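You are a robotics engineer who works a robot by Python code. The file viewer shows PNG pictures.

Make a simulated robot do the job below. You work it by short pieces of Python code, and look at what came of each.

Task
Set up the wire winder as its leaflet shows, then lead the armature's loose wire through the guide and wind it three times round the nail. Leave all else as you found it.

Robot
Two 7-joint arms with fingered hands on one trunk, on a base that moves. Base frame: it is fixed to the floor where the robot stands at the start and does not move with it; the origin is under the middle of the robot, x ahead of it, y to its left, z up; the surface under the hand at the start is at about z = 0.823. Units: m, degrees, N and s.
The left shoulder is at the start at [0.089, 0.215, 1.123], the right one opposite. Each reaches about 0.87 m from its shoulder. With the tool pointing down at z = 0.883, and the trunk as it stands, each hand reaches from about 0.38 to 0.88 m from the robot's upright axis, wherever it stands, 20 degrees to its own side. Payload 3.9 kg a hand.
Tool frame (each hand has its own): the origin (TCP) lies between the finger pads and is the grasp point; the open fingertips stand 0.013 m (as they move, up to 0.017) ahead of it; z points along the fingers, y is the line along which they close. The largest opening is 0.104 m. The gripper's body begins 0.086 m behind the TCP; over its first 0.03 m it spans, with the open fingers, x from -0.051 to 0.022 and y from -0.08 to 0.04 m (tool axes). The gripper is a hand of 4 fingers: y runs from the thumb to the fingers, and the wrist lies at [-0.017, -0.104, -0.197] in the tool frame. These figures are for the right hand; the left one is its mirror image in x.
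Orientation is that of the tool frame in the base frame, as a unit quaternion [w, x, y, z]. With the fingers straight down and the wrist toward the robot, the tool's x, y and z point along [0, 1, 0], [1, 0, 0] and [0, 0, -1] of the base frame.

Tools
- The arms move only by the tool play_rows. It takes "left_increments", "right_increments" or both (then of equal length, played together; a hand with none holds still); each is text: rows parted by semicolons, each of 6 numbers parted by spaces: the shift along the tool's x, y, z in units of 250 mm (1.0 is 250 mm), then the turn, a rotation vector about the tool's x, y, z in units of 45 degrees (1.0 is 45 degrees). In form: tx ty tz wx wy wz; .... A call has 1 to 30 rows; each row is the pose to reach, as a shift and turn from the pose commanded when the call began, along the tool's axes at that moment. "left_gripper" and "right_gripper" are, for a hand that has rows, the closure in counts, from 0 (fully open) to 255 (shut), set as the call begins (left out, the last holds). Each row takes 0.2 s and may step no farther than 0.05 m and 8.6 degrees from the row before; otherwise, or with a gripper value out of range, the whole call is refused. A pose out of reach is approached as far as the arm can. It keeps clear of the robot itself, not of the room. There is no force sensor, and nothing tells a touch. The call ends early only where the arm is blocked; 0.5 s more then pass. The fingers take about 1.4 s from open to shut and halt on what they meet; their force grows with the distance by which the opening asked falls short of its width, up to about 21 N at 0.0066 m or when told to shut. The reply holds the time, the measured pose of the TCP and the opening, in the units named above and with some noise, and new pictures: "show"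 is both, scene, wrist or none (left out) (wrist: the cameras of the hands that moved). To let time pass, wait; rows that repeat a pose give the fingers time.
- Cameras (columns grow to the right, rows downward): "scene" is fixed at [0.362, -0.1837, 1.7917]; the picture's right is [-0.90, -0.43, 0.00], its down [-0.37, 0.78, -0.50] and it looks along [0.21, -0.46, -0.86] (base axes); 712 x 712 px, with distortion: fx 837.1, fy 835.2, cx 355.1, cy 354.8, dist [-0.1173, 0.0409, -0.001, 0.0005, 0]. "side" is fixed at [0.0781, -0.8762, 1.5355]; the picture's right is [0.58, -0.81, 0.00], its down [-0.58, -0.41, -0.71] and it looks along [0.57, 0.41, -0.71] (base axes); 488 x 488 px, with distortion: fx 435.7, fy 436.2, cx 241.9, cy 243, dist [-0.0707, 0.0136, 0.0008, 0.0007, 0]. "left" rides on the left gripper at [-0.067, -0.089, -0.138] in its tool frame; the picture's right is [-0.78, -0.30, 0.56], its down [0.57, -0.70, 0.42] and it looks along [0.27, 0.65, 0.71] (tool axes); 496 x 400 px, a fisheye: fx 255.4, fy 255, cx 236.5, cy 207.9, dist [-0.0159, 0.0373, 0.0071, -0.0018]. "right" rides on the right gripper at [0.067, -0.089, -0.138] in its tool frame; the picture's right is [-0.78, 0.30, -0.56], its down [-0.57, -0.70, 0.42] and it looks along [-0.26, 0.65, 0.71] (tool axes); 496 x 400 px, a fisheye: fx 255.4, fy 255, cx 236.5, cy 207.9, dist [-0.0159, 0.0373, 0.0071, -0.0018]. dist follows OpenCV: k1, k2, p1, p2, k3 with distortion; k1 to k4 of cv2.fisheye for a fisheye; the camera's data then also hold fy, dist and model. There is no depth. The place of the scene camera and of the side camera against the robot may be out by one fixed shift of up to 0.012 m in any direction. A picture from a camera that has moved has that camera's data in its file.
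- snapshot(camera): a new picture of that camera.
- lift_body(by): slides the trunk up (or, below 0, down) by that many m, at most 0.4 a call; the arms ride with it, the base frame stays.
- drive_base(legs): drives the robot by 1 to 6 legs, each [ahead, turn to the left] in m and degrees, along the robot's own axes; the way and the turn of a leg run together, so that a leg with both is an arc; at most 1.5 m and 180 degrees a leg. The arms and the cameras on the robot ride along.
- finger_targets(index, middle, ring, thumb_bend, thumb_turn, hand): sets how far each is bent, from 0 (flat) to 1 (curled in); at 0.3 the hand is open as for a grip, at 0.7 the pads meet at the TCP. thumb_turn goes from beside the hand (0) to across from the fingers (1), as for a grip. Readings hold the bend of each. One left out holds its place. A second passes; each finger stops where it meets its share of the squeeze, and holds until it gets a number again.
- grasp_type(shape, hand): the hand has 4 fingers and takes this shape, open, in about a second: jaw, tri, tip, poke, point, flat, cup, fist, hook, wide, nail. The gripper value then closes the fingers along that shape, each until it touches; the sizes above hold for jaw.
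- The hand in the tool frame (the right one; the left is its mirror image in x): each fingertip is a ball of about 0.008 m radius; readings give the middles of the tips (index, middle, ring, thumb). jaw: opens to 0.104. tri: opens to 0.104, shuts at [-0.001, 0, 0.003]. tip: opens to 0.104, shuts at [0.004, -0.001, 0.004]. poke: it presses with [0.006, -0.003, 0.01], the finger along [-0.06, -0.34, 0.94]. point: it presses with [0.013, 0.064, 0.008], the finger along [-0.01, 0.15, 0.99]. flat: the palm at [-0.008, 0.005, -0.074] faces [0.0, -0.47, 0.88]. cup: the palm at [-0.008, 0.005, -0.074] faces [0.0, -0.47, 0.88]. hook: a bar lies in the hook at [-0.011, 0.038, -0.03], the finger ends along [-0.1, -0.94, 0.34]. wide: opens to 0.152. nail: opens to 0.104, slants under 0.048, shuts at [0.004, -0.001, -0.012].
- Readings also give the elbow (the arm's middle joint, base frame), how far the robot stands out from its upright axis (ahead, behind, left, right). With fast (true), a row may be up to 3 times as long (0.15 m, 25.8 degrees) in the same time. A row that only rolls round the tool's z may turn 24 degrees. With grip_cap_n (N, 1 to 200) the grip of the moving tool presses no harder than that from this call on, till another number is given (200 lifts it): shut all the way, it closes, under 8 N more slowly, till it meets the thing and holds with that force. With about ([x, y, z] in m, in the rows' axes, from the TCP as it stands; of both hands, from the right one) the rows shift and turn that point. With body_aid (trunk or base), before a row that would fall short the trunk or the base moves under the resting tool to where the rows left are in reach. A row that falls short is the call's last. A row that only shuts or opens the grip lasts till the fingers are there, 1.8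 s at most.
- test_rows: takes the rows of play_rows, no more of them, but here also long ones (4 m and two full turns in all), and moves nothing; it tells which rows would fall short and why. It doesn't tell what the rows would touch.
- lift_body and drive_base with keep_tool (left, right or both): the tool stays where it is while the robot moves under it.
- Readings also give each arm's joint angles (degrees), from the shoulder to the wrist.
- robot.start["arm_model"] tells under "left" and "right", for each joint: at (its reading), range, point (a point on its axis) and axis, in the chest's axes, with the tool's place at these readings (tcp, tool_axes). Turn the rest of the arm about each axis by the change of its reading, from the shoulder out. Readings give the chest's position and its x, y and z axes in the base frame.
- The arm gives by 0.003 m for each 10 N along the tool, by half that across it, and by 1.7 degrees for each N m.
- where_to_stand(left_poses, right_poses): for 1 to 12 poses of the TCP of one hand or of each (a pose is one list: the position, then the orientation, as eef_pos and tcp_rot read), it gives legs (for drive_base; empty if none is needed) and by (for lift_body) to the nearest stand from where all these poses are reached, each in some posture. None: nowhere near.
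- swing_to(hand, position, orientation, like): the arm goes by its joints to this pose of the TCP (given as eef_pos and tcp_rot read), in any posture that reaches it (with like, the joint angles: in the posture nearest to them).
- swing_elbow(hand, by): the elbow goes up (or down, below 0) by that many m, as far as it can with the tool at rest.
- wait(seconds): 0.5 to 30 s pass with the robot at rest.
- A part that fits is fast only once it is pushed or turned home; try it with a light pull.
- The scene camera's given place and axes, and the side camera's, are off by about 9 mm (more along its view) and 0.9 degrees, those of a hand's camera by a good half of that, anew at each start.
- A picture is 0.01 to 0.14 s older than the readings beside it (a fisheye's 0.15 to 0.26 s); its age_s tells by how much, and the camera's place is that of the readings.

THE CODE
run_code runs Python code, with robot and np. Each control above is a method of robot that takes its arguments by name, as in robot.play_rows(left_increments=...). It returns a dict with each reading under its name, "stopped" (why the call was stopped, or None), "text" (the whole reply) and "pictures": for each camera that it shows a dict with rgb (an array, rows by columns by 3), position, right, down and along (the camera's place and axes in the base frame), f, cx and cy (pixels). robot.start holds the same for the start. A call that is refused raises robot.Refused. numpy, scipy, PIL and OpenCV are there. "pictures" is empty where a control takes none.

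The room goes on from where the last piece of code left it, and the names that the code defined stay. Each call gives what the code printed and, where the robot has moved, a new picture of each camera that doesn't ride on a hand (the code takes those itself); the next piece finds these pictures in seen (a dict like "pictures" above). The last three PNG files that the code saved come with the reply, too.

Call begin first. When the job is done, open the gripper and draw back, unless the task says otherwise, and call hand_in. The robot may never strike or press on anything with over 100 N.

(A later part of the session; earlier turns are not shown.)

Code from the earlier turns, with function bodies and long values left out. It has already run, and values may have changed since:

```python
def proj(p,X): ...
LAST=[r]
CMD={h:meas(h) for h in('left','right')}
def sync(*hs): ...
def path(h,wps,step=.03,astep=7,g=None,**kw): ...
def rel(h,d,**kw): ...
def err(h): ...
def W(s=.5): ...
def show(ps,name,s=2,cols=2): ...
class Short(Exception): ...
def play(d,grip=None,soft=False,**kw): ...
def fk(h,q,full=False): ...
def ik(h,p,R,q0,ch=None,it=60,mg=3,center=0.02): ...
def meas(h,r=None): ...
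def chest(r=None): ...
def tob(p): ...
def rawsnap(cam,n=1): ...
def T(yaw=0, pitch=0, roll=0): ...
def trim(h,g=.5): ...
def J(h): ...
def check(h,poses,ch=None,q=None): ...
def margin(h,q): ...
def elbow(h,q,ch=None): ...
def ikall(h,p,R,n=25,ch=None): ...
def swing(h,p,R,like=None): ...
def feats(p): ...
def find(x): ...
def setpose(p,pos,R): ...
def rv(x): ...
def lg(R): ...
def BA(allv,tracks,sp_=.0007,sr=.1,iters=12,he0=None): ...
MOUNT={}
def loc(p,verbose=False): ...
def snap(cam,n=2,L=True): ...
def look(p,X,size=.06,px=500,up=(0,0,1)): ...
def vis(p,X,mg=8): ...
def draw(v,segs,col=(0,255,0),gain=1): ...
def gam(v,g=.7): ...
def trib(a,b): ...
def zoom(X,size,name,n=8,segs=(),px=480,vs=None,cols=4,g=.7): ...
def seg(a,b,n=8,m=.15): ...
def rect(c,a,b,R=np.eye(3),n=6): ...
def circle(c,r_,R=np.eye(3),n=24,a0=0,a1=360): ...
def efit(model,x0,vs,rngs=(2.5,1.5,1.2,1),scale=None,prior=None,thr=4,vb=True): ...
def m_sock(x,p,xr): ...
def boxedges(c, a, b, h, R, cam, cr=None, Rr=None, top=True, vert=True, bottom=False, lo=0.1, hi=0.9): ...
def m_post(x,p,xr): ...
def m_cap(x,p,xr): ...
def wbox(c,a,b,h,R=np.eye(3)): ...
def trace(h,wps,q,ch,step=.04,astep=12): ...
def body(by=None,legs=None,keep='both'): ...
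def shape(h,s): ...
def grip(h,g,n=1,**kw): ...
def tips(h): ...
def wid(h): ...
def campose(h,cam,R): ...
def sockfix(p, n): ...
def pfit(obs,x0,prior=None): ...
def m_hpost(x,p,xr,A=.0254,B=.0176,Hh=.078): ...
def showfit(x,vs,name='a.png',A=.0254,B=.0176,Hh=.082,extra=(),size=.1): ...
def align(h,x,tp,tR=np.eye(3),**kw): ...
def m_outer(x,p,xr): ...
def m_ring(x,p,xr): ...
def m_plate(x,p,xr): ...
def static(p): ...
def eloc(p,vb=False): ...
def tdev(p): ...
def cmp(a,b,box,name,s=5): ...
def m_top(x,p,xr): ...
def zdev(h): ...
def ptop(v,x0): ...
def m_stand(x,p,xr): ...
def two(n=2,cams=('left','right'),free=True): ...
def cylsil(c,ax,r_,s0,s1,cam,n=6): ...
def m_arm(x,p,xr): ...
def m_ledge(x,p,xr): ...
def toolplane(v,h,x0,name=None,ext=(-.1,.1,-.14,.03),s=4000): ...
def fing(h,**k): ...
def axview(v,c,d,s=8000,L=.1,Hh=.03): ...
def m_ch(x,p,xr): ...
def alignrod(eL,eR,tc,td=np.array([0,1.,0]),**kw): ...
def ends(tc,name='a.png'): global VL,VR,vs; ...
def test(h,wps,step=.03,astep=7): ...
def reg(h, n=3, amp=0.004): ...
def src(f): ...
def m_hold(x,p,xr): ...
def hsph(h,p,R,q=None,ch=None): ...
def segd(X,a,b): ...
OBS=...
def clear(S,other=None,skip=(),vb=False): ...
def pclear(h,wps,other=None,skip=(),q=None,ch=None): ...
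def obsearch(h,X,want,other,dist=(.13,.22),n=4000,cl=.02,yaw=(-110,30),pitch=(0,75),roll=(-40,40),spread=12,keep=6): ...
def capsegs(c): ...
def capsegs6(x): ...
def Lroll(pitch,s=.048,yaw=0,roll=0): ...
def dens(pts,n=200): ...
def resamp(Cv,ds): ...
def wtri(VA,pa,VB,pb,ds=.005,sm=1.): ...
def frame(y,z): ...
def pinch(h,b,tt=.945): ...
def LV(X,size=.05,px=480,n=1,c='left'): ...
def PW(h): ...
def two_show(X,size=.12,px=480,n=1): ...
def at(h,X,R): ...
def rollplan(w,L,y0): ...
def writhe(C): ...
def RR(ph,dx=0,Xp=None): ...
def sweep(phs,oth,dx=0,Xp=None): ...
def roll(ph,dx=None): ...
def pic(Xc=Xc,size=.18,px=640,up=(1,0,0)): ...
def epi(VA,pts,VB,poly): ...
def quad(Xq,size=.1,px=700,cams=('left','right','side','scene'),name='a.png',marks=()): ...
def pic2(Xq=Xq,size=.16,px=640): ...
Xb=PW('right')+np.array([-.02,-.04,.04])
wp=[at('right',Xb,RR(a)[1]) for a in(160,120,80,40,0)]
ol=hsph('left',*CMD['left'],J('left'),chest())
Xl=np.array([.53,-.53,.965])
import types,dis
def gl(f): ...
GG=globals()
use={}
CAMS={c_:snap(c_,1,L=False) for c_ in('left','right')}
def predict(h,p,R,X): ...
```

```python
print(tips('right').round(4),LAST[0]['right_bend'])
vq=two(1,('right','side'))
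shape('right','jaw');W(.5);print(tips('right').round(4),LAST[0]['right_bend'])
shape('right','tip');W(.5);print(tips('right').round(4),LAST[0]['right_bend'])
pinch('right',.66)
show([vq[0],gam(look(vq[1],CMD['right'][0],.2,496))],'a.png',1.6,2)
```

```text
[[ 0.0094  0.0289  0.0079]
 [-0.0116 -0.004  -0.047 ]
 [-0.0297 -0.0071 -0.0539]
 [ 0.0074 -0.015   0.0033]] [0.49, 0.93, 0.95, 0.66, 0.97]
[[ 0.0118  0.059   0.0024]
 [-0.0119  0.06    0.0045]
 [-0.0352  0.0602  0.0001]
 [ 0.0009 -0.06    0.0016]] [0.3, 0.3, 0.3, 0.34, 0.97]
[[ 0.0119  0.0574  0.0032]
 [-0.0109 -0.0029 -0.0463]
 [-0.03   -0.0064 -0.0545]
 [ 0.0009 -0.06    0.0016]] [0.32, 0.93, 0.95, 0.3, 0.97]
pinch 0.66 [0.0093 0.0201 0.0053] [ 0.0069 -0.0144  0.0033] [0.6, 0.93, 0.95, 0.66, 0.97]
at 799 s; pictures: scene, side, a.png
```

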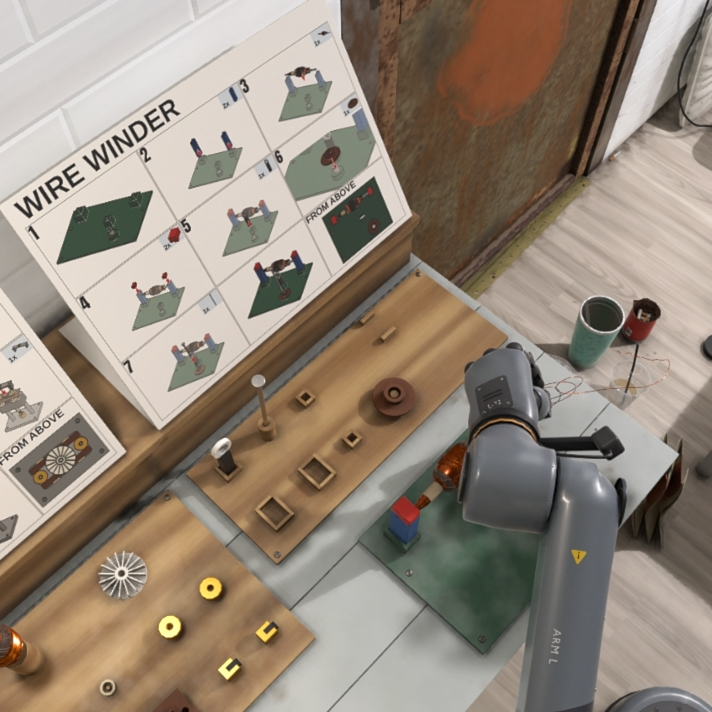

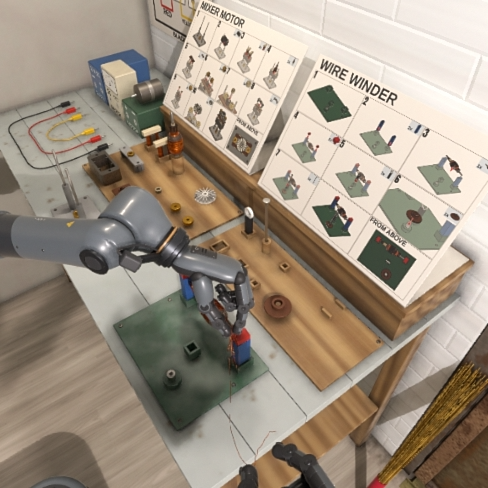

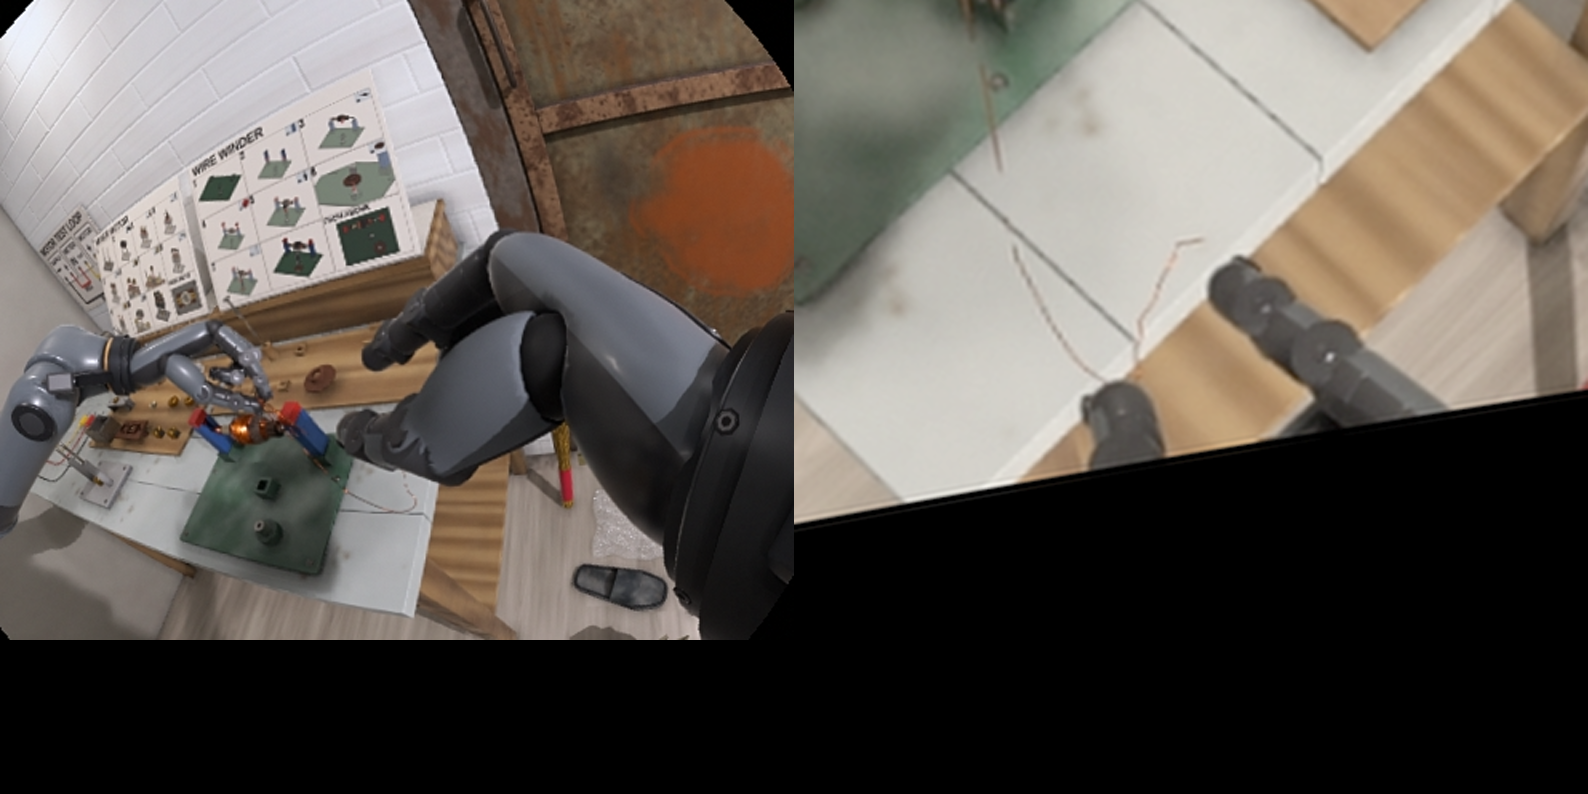

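```python
for b_ in(.66,.69,.712,.66,.712,.66):pinch('right',b_)
Xl=np.array([.53,-.53,.965])
A1=obsearch('right',Xl,(-.85,-.15,.45),ol,dist=(.10,.2),n=8000,yaw=(-30,110),pitch=(0,90),roll=(-70,50),keep=4,spread=18)
print()
A2=obsearch('right',Xl,(-.45,-.45,.75),ol,dist=(.10,.2),n=8000,yaw=(-30,110),pitch=(-20,90),roll=(-70,50),keep=4,spread=18)
```

```text
pinch 0.66 [0.0079 0.0128 0.0041] [ 0.0069 -0.0144  0.0033] [0.66, 0.93, 0.95, 0.65, 0.97]
pinch 0.69 [0.008  0.0089 0.0043] [ 0.0065 -0.0112  0.0031] [0.68, 0.93, 0.95, 0.68, 0.97]
pinch 0.712 [0.0072 0.0063 0.0026] [ 0.0072 -0.0091  0.003 ] [0.71, 0.93, 0.95, 0.7, 0.97]
pinch 0.66 [0.0088 0.0139 0.004 ] [ 0.0075 -0.0145  0.0025] [0.66, 0.93, 0.95, 0.66, 0.97]
pinch 0.712 [0.007  0.0067 0.0034] [ 0.0066 -0.0083  0.0031] [0.71, 0.93, 0.95, 0.7, 0.97]
pinch 0.66 [0.0078 0.0128 0.0032] [ 0.007  -0.0153  0.0033] [0.66, 0.93, 0.95, 0.66, 0.97]
0 [ 54.  11. -57.] [ 0.623 -0.577  1.026] [ 97. 139.] 0.11 [-0.78 -0.27  0.56] 0.021 coil [ 22.  48. -40. 115.  -9. -48.   5.] 29
1 [ 44.  31. -49.] [ 0.602 -0.591  1.041] [ 60. 192.] 0.123 [-0.84 -0.16  0.52] 0.026 tail2 [  9.  38. -29. 118. -24. -41.  20.] 26
2 [ 32.  25. -66.] [ 0.579 -0.621  1.051] [ 77. 114.] 0.11 [-0.92 -0.02  0.39] 0.02 tail2 [ 22.  49. -49. 116. -40. -72.  34.] 28
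3 [ 40.  38. -59.] [ 0.585 -0.589  1.053] [ 62. 215.] 0.115 [-0.93  0.06  0.36] 0.02 coil [  4.  30. -30. 115. -53. -42.  35.] 29

0 [ 49.  -2. -25.] [ 0.636 -0.592  0.951] [109. 119.] 0.108 [-0.4  -0.45  0.8 ] 0.022 coil [ 37.  51. -43. 103.  40. -58.  -4.] 41
1 [ 54.  15. -28.] [ 0.639 -0.561  0.998] [ 68. 196.] 0.122 [-0.49 -0.38  0.79] 0.022 other [ 28.  49. -34. 110.  35. -45.  -6.] 34
2 [ 33. -11. -27.] [ 0.621 -0.628  0.952] [94. 99.] 0.107 [-0.36 -0.31  0.88] 0.022 coil [ 44.  54. -52. 103.  36. -71.  12.] 41
3 [45. 25. -5.] [ 0.645 -0.554  0.972] [ 60. 230.] 0.118 [-0.34 -0.56  0.76] 0.025 tail2 [ 26.  44. -25. 102.  60. -41. -14.] 42
at 805 s; pictures: scene, side
```

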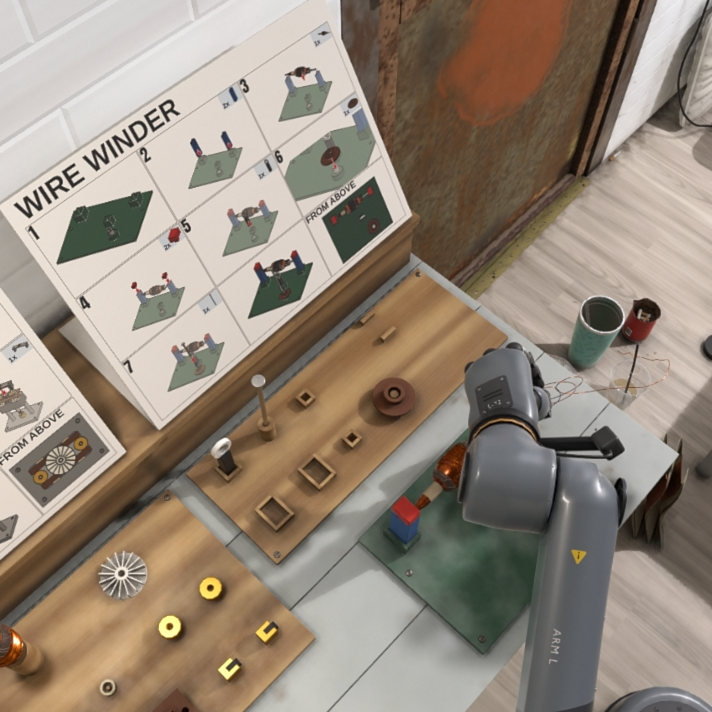

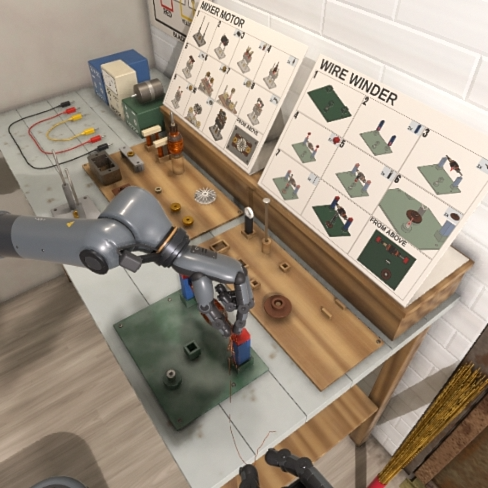

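```python
pA=(A1[1][0]+[-.005,-.01,.02],A1[1][1])
wp=[(np.array([.53,-.68,1.08]),T(35,35,-20)),pA]
c_=pclear('right',wp,ol);print(c_)
if c_[0]>.02:
    path('right',wp)
vl,vr=two(3)
Xc=np.array([.54,-.52,.965])
V1=gam(look(vr,Xc,.12,1000),.7);V2=gam(look(vl,Xc,.12,1000),.7)
show([V1,V2],'a.png',1,2);print(vl['position'],vr['position'])
```

```text
(np.float64(0.039), 'tail2', 'margin', 8, 'err', np.float64(0.0), array([  7.,  36., -25., 121., -19., -43.,  12.]))
[ 0.4732 -0.4239  1.0959] [ 0.4179 -0.5602  1.0496]
at 809 s; pictures: scene, side, a.png
```

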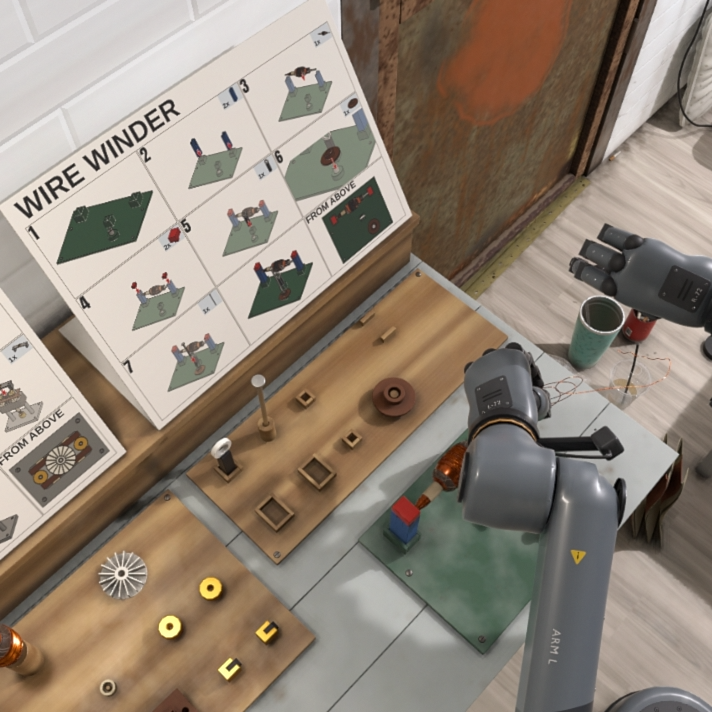

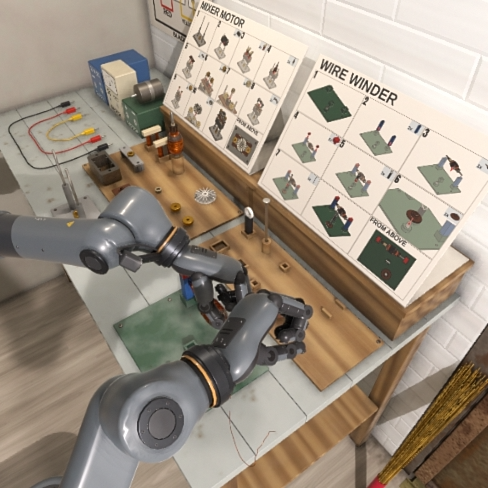

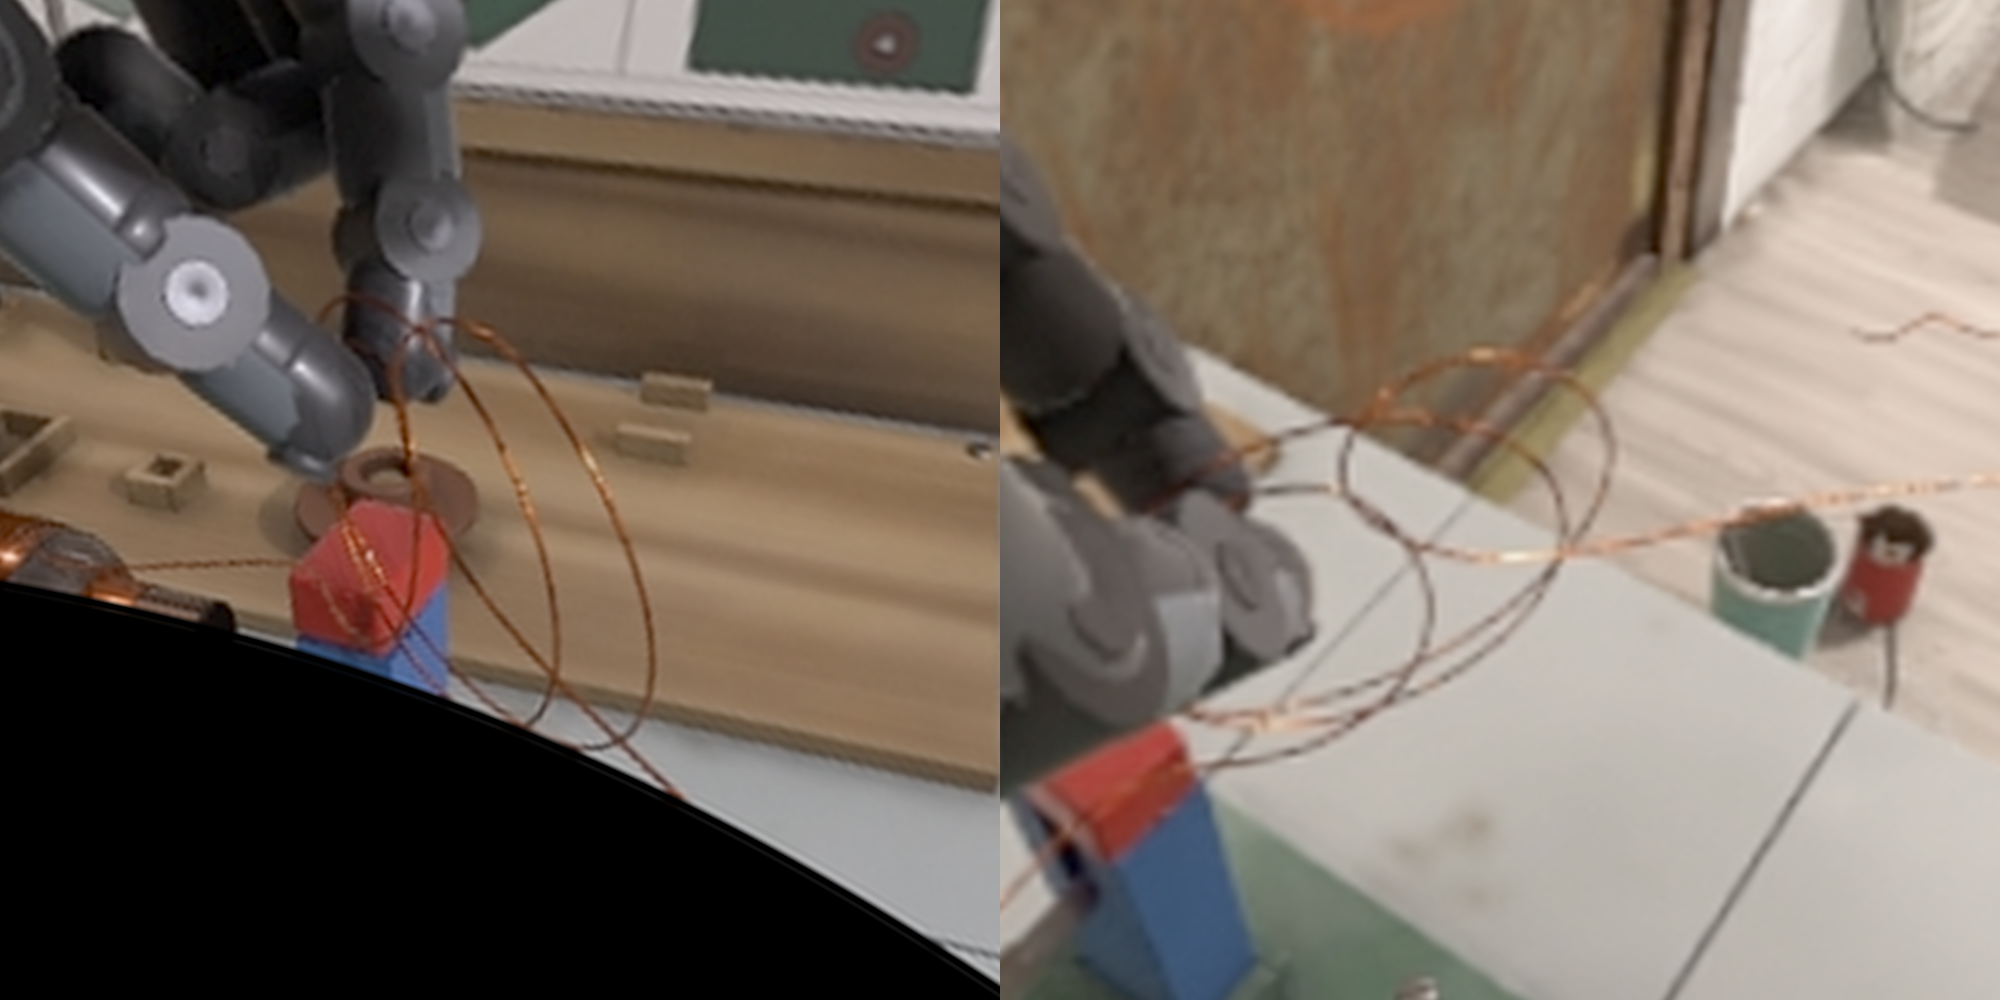

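```python
polyB=[(380,405),(410,378),(450,360),(490,354),(530,358),(570,378),(600,410),(614,450),(605,495),(580,535),(555,575),(520,615),(470,660),(420,690),(360,712),(290,724),(230,722),(185,714)]
polyA=[(190,478),(250,448),(320,425),(390,415),(450,418),(500,435),(540,465),(562,505),(565,545),(545,585),(500,622),(440,660),(380,690),(310,710),(240,716)]
print('B');_=epi(V1,[(450,321),(485,335),(525,370),(565,425),(600,485),(630,555),(648,620),(652,680),(640,722),(615,742),(585,747),(540,730),(490,705)],V2,polyB)
print('A');_=epi(V1,[(420,330),(460,380),(500,450),(530,520),(550,590),(557,660),(548,705)],V2,polyA)
print('out');_=epi(V1,[(397,380),(410,460),(440,530),(490,600),(560,680),(620,740),(680,795)],V2,[(380,405),(352,435),(342,475),(360,510),(410,542),(470,556),(540,555),(620,542),(720,522),(850,497),(1000,480)])
```

```text
B
(450, 321) [((564, 374), [0.5304, -0.5178, 0.9925])]
(485, 335) [((389, 395), [0.5513, -0.5144, 0.9807]), ((550, 366), [0.5338, -0.5205, 0.9898])]
(525, 370) [((384, 400), [0.5554, -0.5183, 0.9745]), ((556, 369), [0.5355, -0.5244, 0.9854])]
(565, 425) [((578, 384), [0.5354, -0.5291, 0.9795])]
(600, 485) [((597, 405), [0.5351, -0.5334, 0.9728])]
(630, 555) [((612, 436), [0.5349, -0.5373, 0.9643])]
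(648, 620) [((613, 472), [0.5357, -0.5398, 0.9549])]
(652, 680) [((592, 518), [0.5387, -0.5404, 0.9432])]
(640, 722) [((563, 563), [0.5419, -0.5388, 0.9327])]
(615, 742) [((533, 602), [0.5446, -0.5351, 0.9256])]
(585, 747) [((500, 635), [0.5471, -0.5304, 0.9209]), ((218, 720), [0.6021, -0.5177, 0.866])]
(540, 730) [((468, 661), [0.548, -0.5235, 0.9213]), ((267, 725), [0.5833, -0.5135, 0.8864])]
(490, 705) [((405, 697), [0.5528, -0.5143, 0.9193]), ((346, 715), [0.5619, -0.5112, 0.9105])]
A
(420, 330) [((206, 469), [0.5672, -0.4995, 0.9718]), ((459, 420), [0.5389, -0.511, 0.9865])]
(460, 380) [((489, 430), [0.5384, -0.5158, 0.9813])]
(500, 450) [((528, 453), [0.5368, -0.5211, 0.974])]
(530, 520) [((553, 483), [0.5358, -0.5251, 0.9659])]
(550, 590) [((565, 521), [0.5353, -0.5279, 0.9566])]
(557, 660) [((554, 572), [0.5371, -0.5285, 0.9445])]
(548, 705) [((485, 632), [0.5461, -0.5251, 0.9282])]
out
(397, 380) [((353, 502), [0.5486, -0.5037, 0.9741])]
(410, 460) [((421, 546), [0.5423, -0.5076, 0.9668])]
(440, 530) [((525, 556), [0.5329, -0.515, 0.9641])]
(490, 600) [((745, 517), [0.5121, -0.5282, 0.9723])]
(560, 680) [((879, 492), [0.501, -0.5385, 0.9741])]
(620, 740) [((912, 488), [0.4989, -0.5446, 0.9707])]
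(680, 795) [((924, 486), [0.4989, -0.5503, 0.9658])]
at 809 s; pictures: none, as the robot has not moved
```

```python
K2=np.array([.5362,-.5245,.978]);RK=T(-12,0,48);zK=RK[:,2]
wp=[(np.array([.56,-.62,1.07]),T(15,15,5)),at('right',K2-zK*.08,RK),at('right',K2-zK*.025,RK)]
print(pclear('right',wp,ol,skip=('coil','tail','tail2')),pclear('right',wp+[at('right',K2,RK)],ol,skip=('coil','tail','tail2')))
pinch('right',.65)
path('right',wp)
Q=quad(K2,marks=[K2,PW('right')])
```

```text
(np.float64(0.03), 'other', 'margin', 15, 'err', np.float64(0.0), array([  1.,  36., -13., 126.,  39., -55.,  61.])) (np.float64(0.009), 'other', 'margin', 15, 'err', np.float64(0.0), array([  2.,  34., -17., 124.,  35., -53.,  63.]))
pinch 0.65 [0.0077 0.0156 0.0035] [ 0.007  -0.0165  0.0035] [0.64, 0.93, 0.95, 0.65, 0.96]
at 815 s; pictures: scene, side, a.png
```

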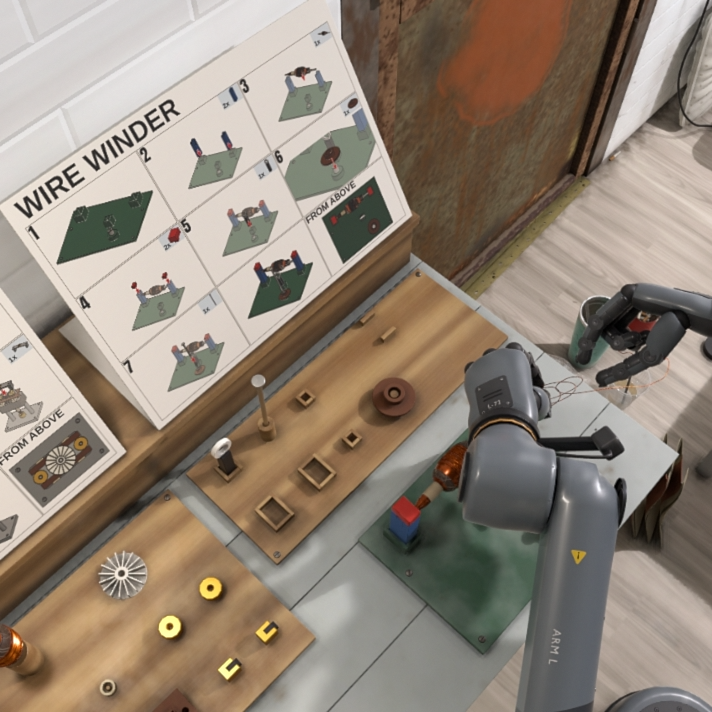

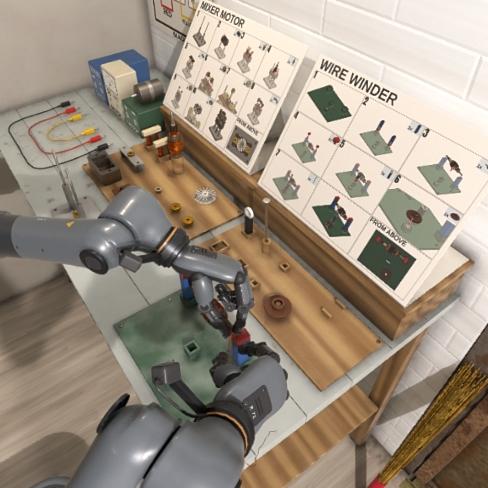

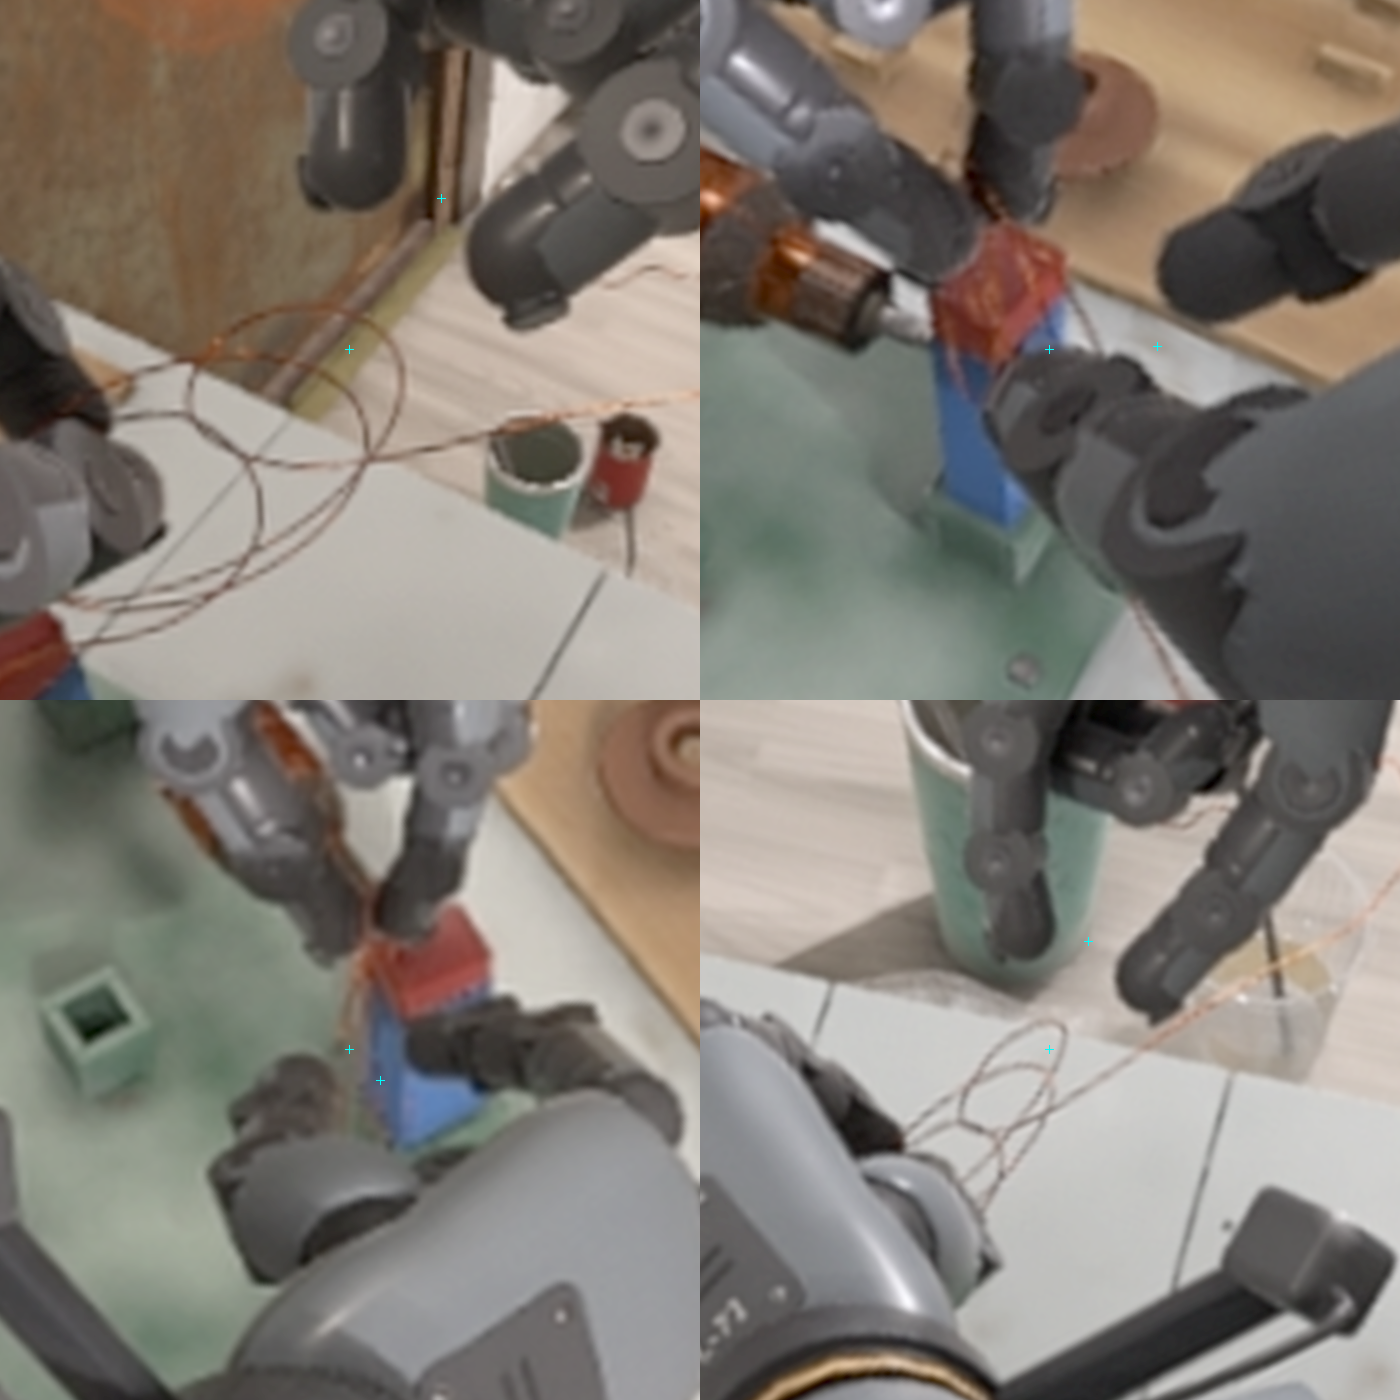

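```python
path('right',[at('right',K2,RK)],step=.008)
def pic3(Xq,size=.1,px=640,cams=('left','scene')):
    vs_=two(2,cams);return [gam(look(v,Xq,size*(1.3 if c_ in('scene','side') else 1),px),.7) for v,c_ in zip(vs_,cams)]
x1=pic3(K2);pinch('right',.69);x2=pic3(K2);pinch('right',.718);x3=pic3(K2)
show([x1[0],x2[0],x3[0],x1[1],x2[1],x3[1]],'a.png',1,3)
```

```text
pinch 0.69 [0.0074 0.0092 0.0041] [ 0.007  -0.0112  0.0046] [0.68, 0.93, 0.95, 0.69, 0.97]
pinch 0.718 [0.0067 0.0053 0.0029] [ 0.0069 -0.009   0.0031] [0.71, 0.93, 0.95, 0.72, 0.97]
at 818 s; pictures: scene, side, a.png
```

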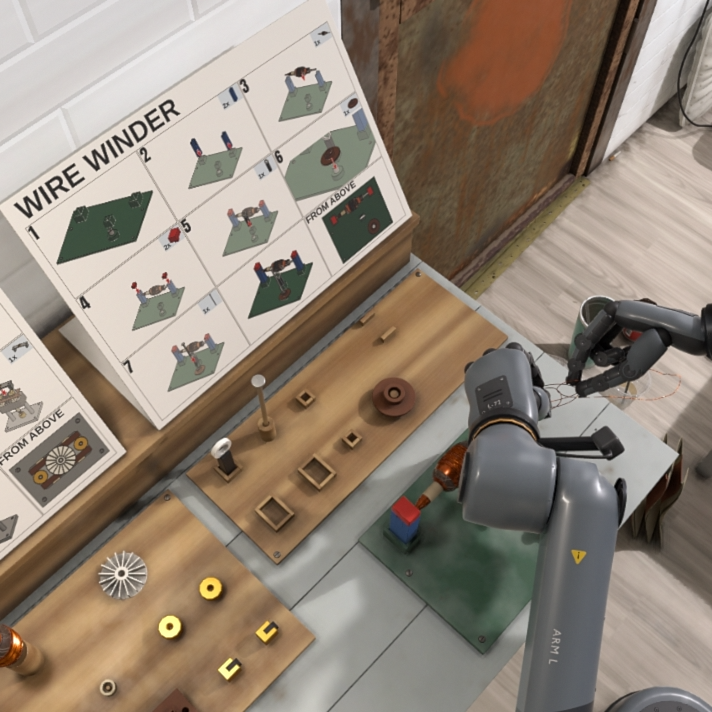

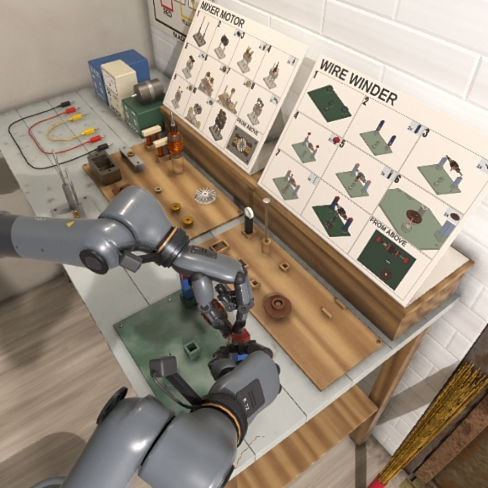

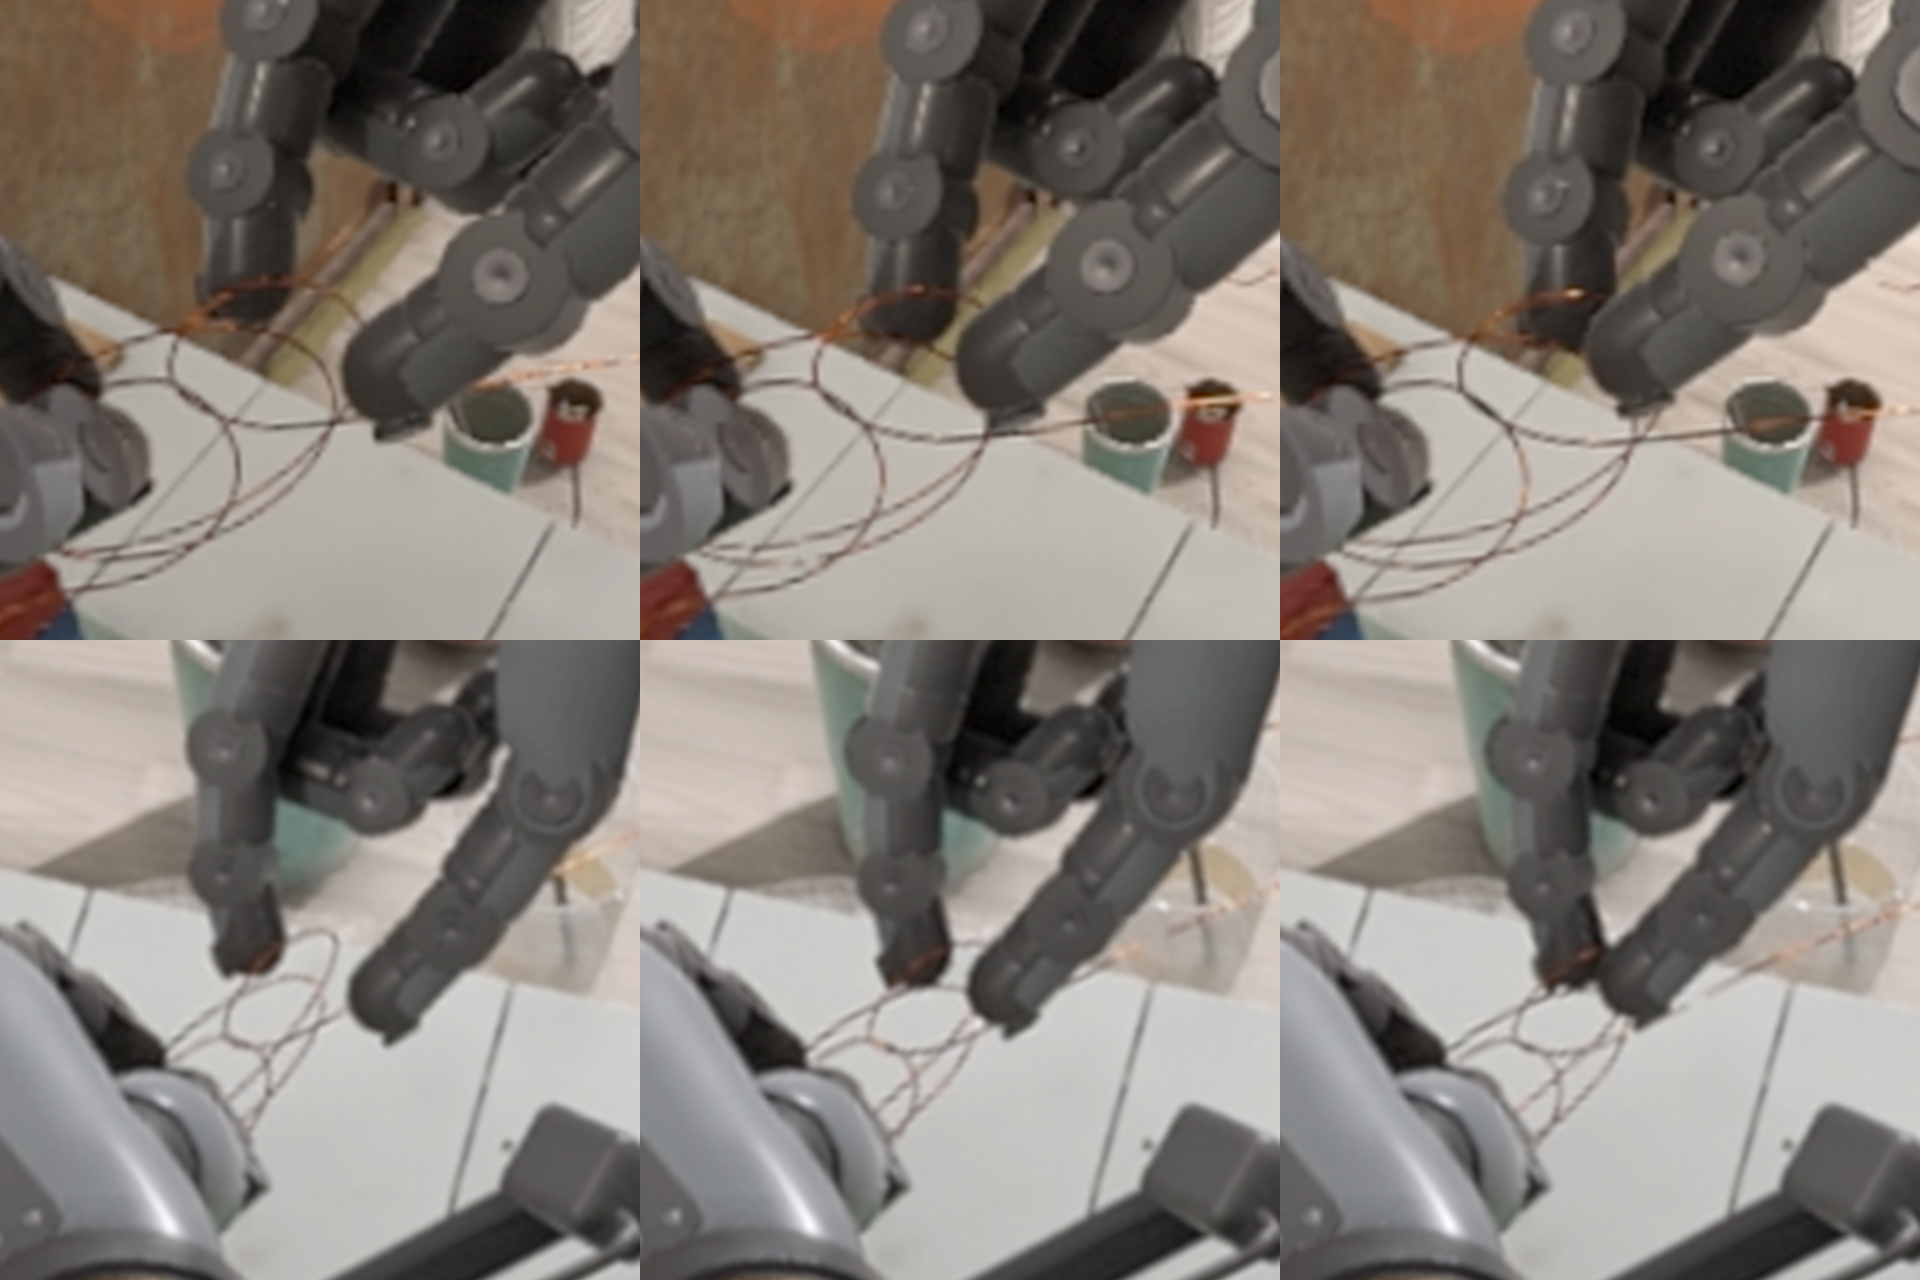

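```python
dK=np.array([-.3,-.85,.42]);dK/=np.linalg.norm(dK)
xs=[]
for s_ in(.012,.028,.045):
    path('right',[at('right',K2+dK*s_,RK)],step=.005);xs.append(pic3(K2+dK*.01,.17))
show([x[0] for x in xs]+[x[1] for x in xs],'a.png',1,3)
```

```text
at 824 s; pictures: scene, side, a.png
```

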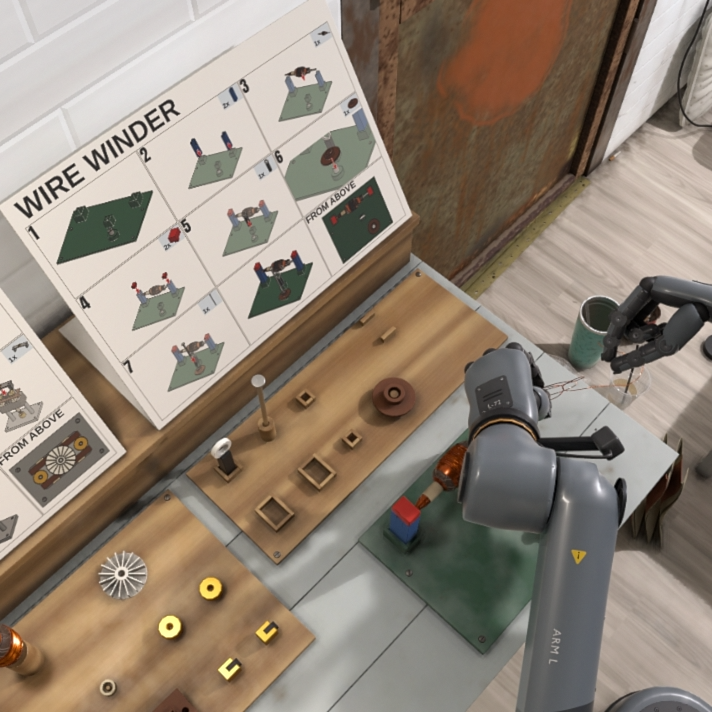

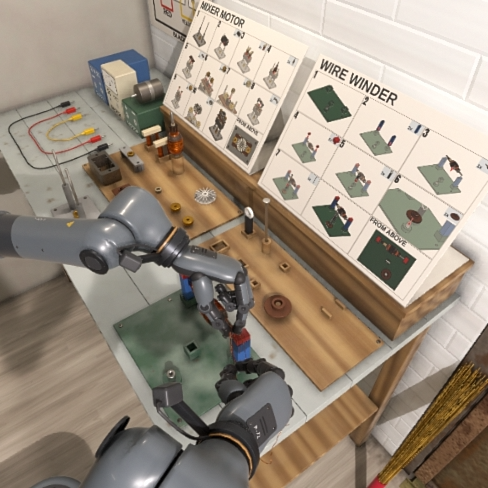

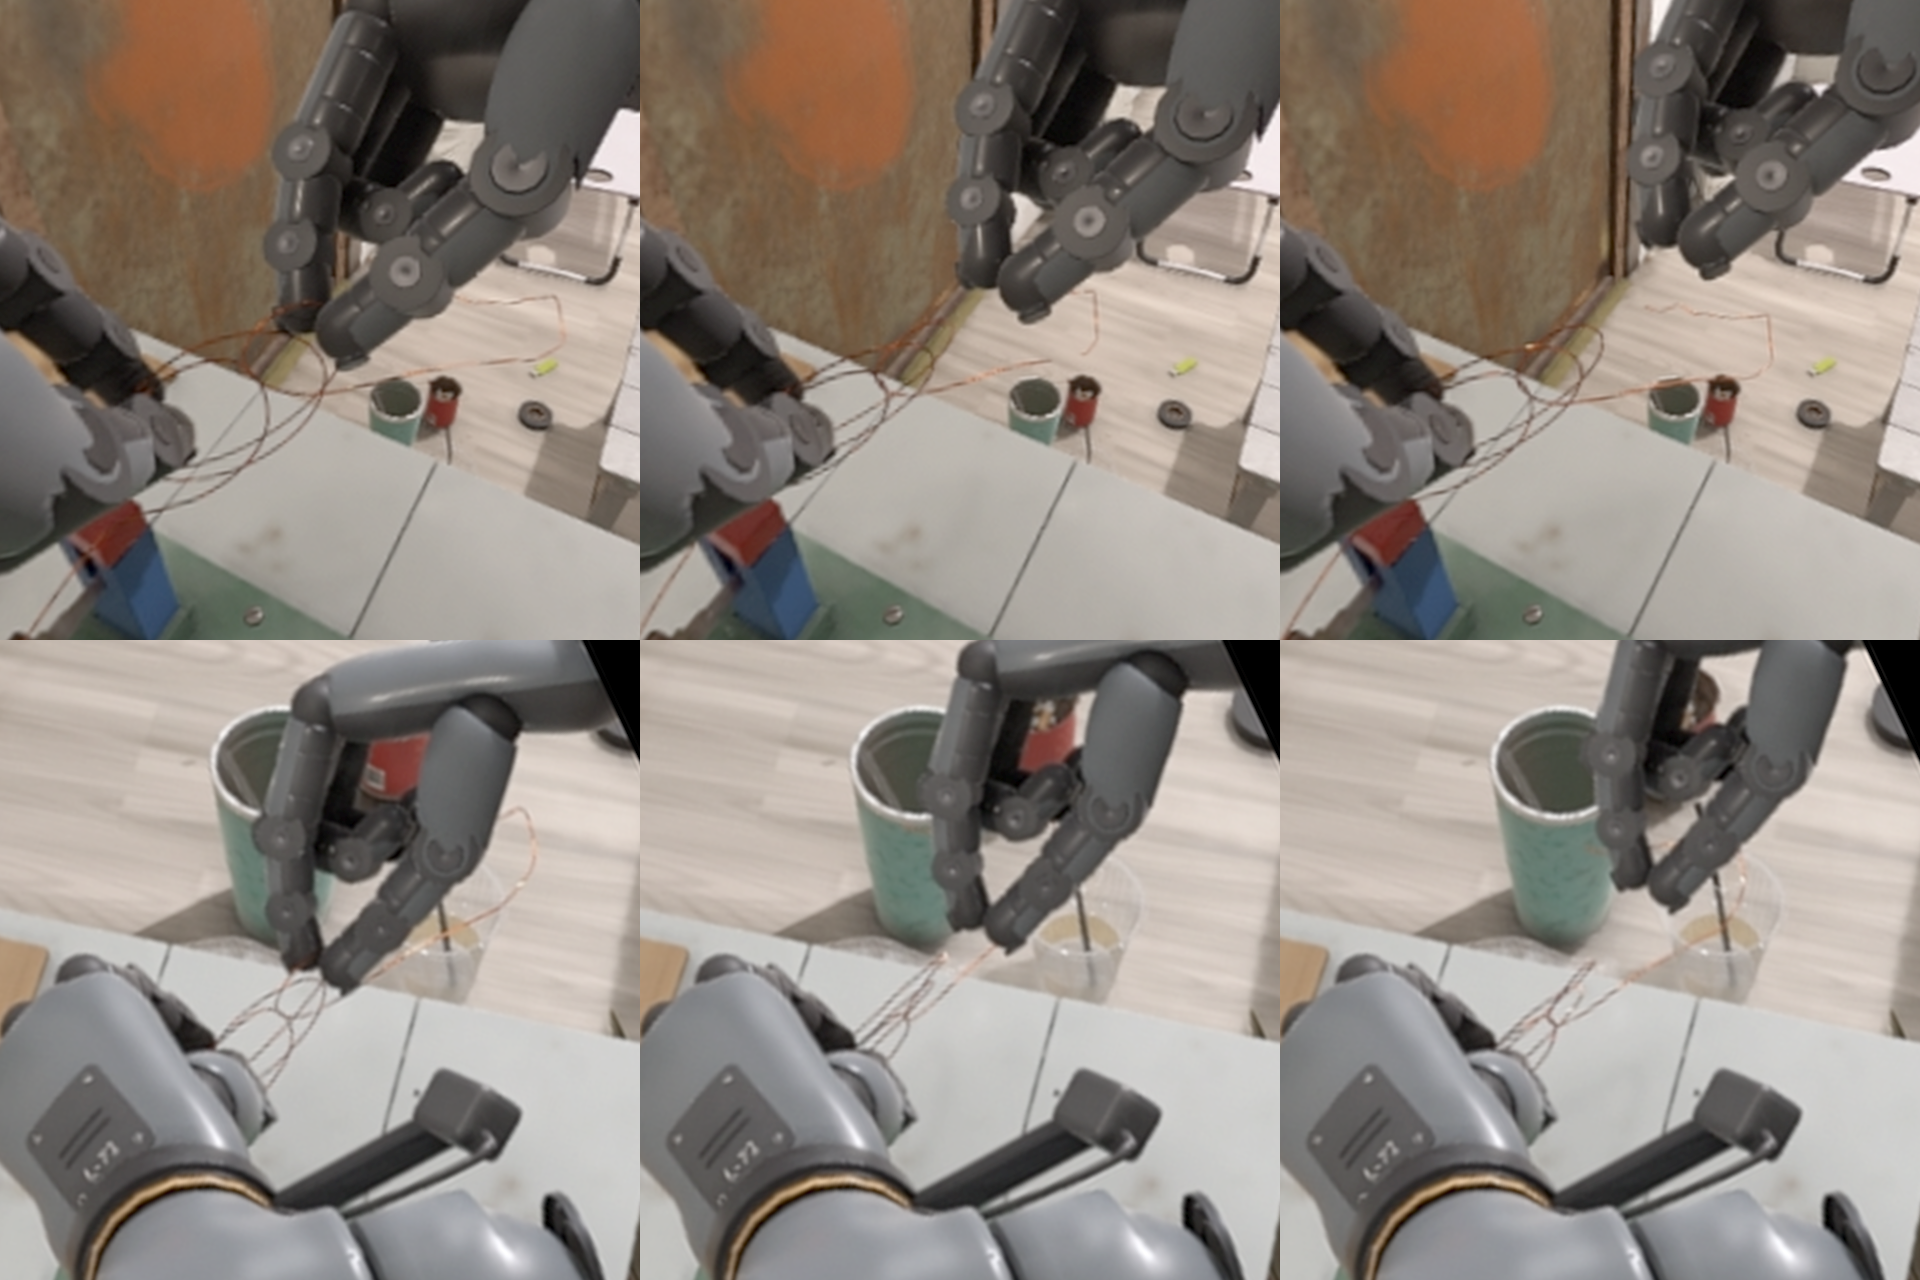

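```python
ims=[]
for b_ in(.712,.725,.74,.76,.8):
    pinch('right',b_);t_=tips('right');print('   dist',np.linalg.norm(t_[0]-t_[3]).round(4))
    if b_!=.712 or True: ims.append(gam(look(two(1,('scene',))[0],PW('right'),.05,380),.7))
show(ims,'a.png',1,5)
pinch('right',.65)
```

```text
pinch 0.712 [0.0067 0.0053 0.0029] [ 0.0069 -0.009   0.0031] [0.71, 0.93, 0.95, 0.71, 0.97]
   dist 0.0143
pinch 0.725 [0.007  0.0052 0.0013] [ 0.007  -0.0081  0.0029] [0.71, 0.93, 0.95, 0.72, 0.97]
   dist 0.0134
pinch 0.74 [0.007  0.0044 0.0014] [ 0.0074 -0.0075  0.0021] [0.72, 0.93, 0.95, 0.72, 0.97]
   dist 0.0119
pinch 0.76 [0.007  0.0044 0.0014] [ 0.0078 -0.0068  0.0028] [0.72, 0.93, 0.95, 0.72, 0.97]
   dist 0.0113
pinch 0.8 [0.0071 0.0074 0.0012] [ 0.0079 -0.0043  0.0006] [0.71, 0.93, 0.95, 0.71, 0.97]
   dist 0.0117
pinch 0.65 [0.0076 0.0131 0.0047] [ 0.0068 -0.0158  0.0035] [0.65, 0.93, 0.95, 0.65, 0.97]
at 829 s; pictures: scene, side, a.png
```

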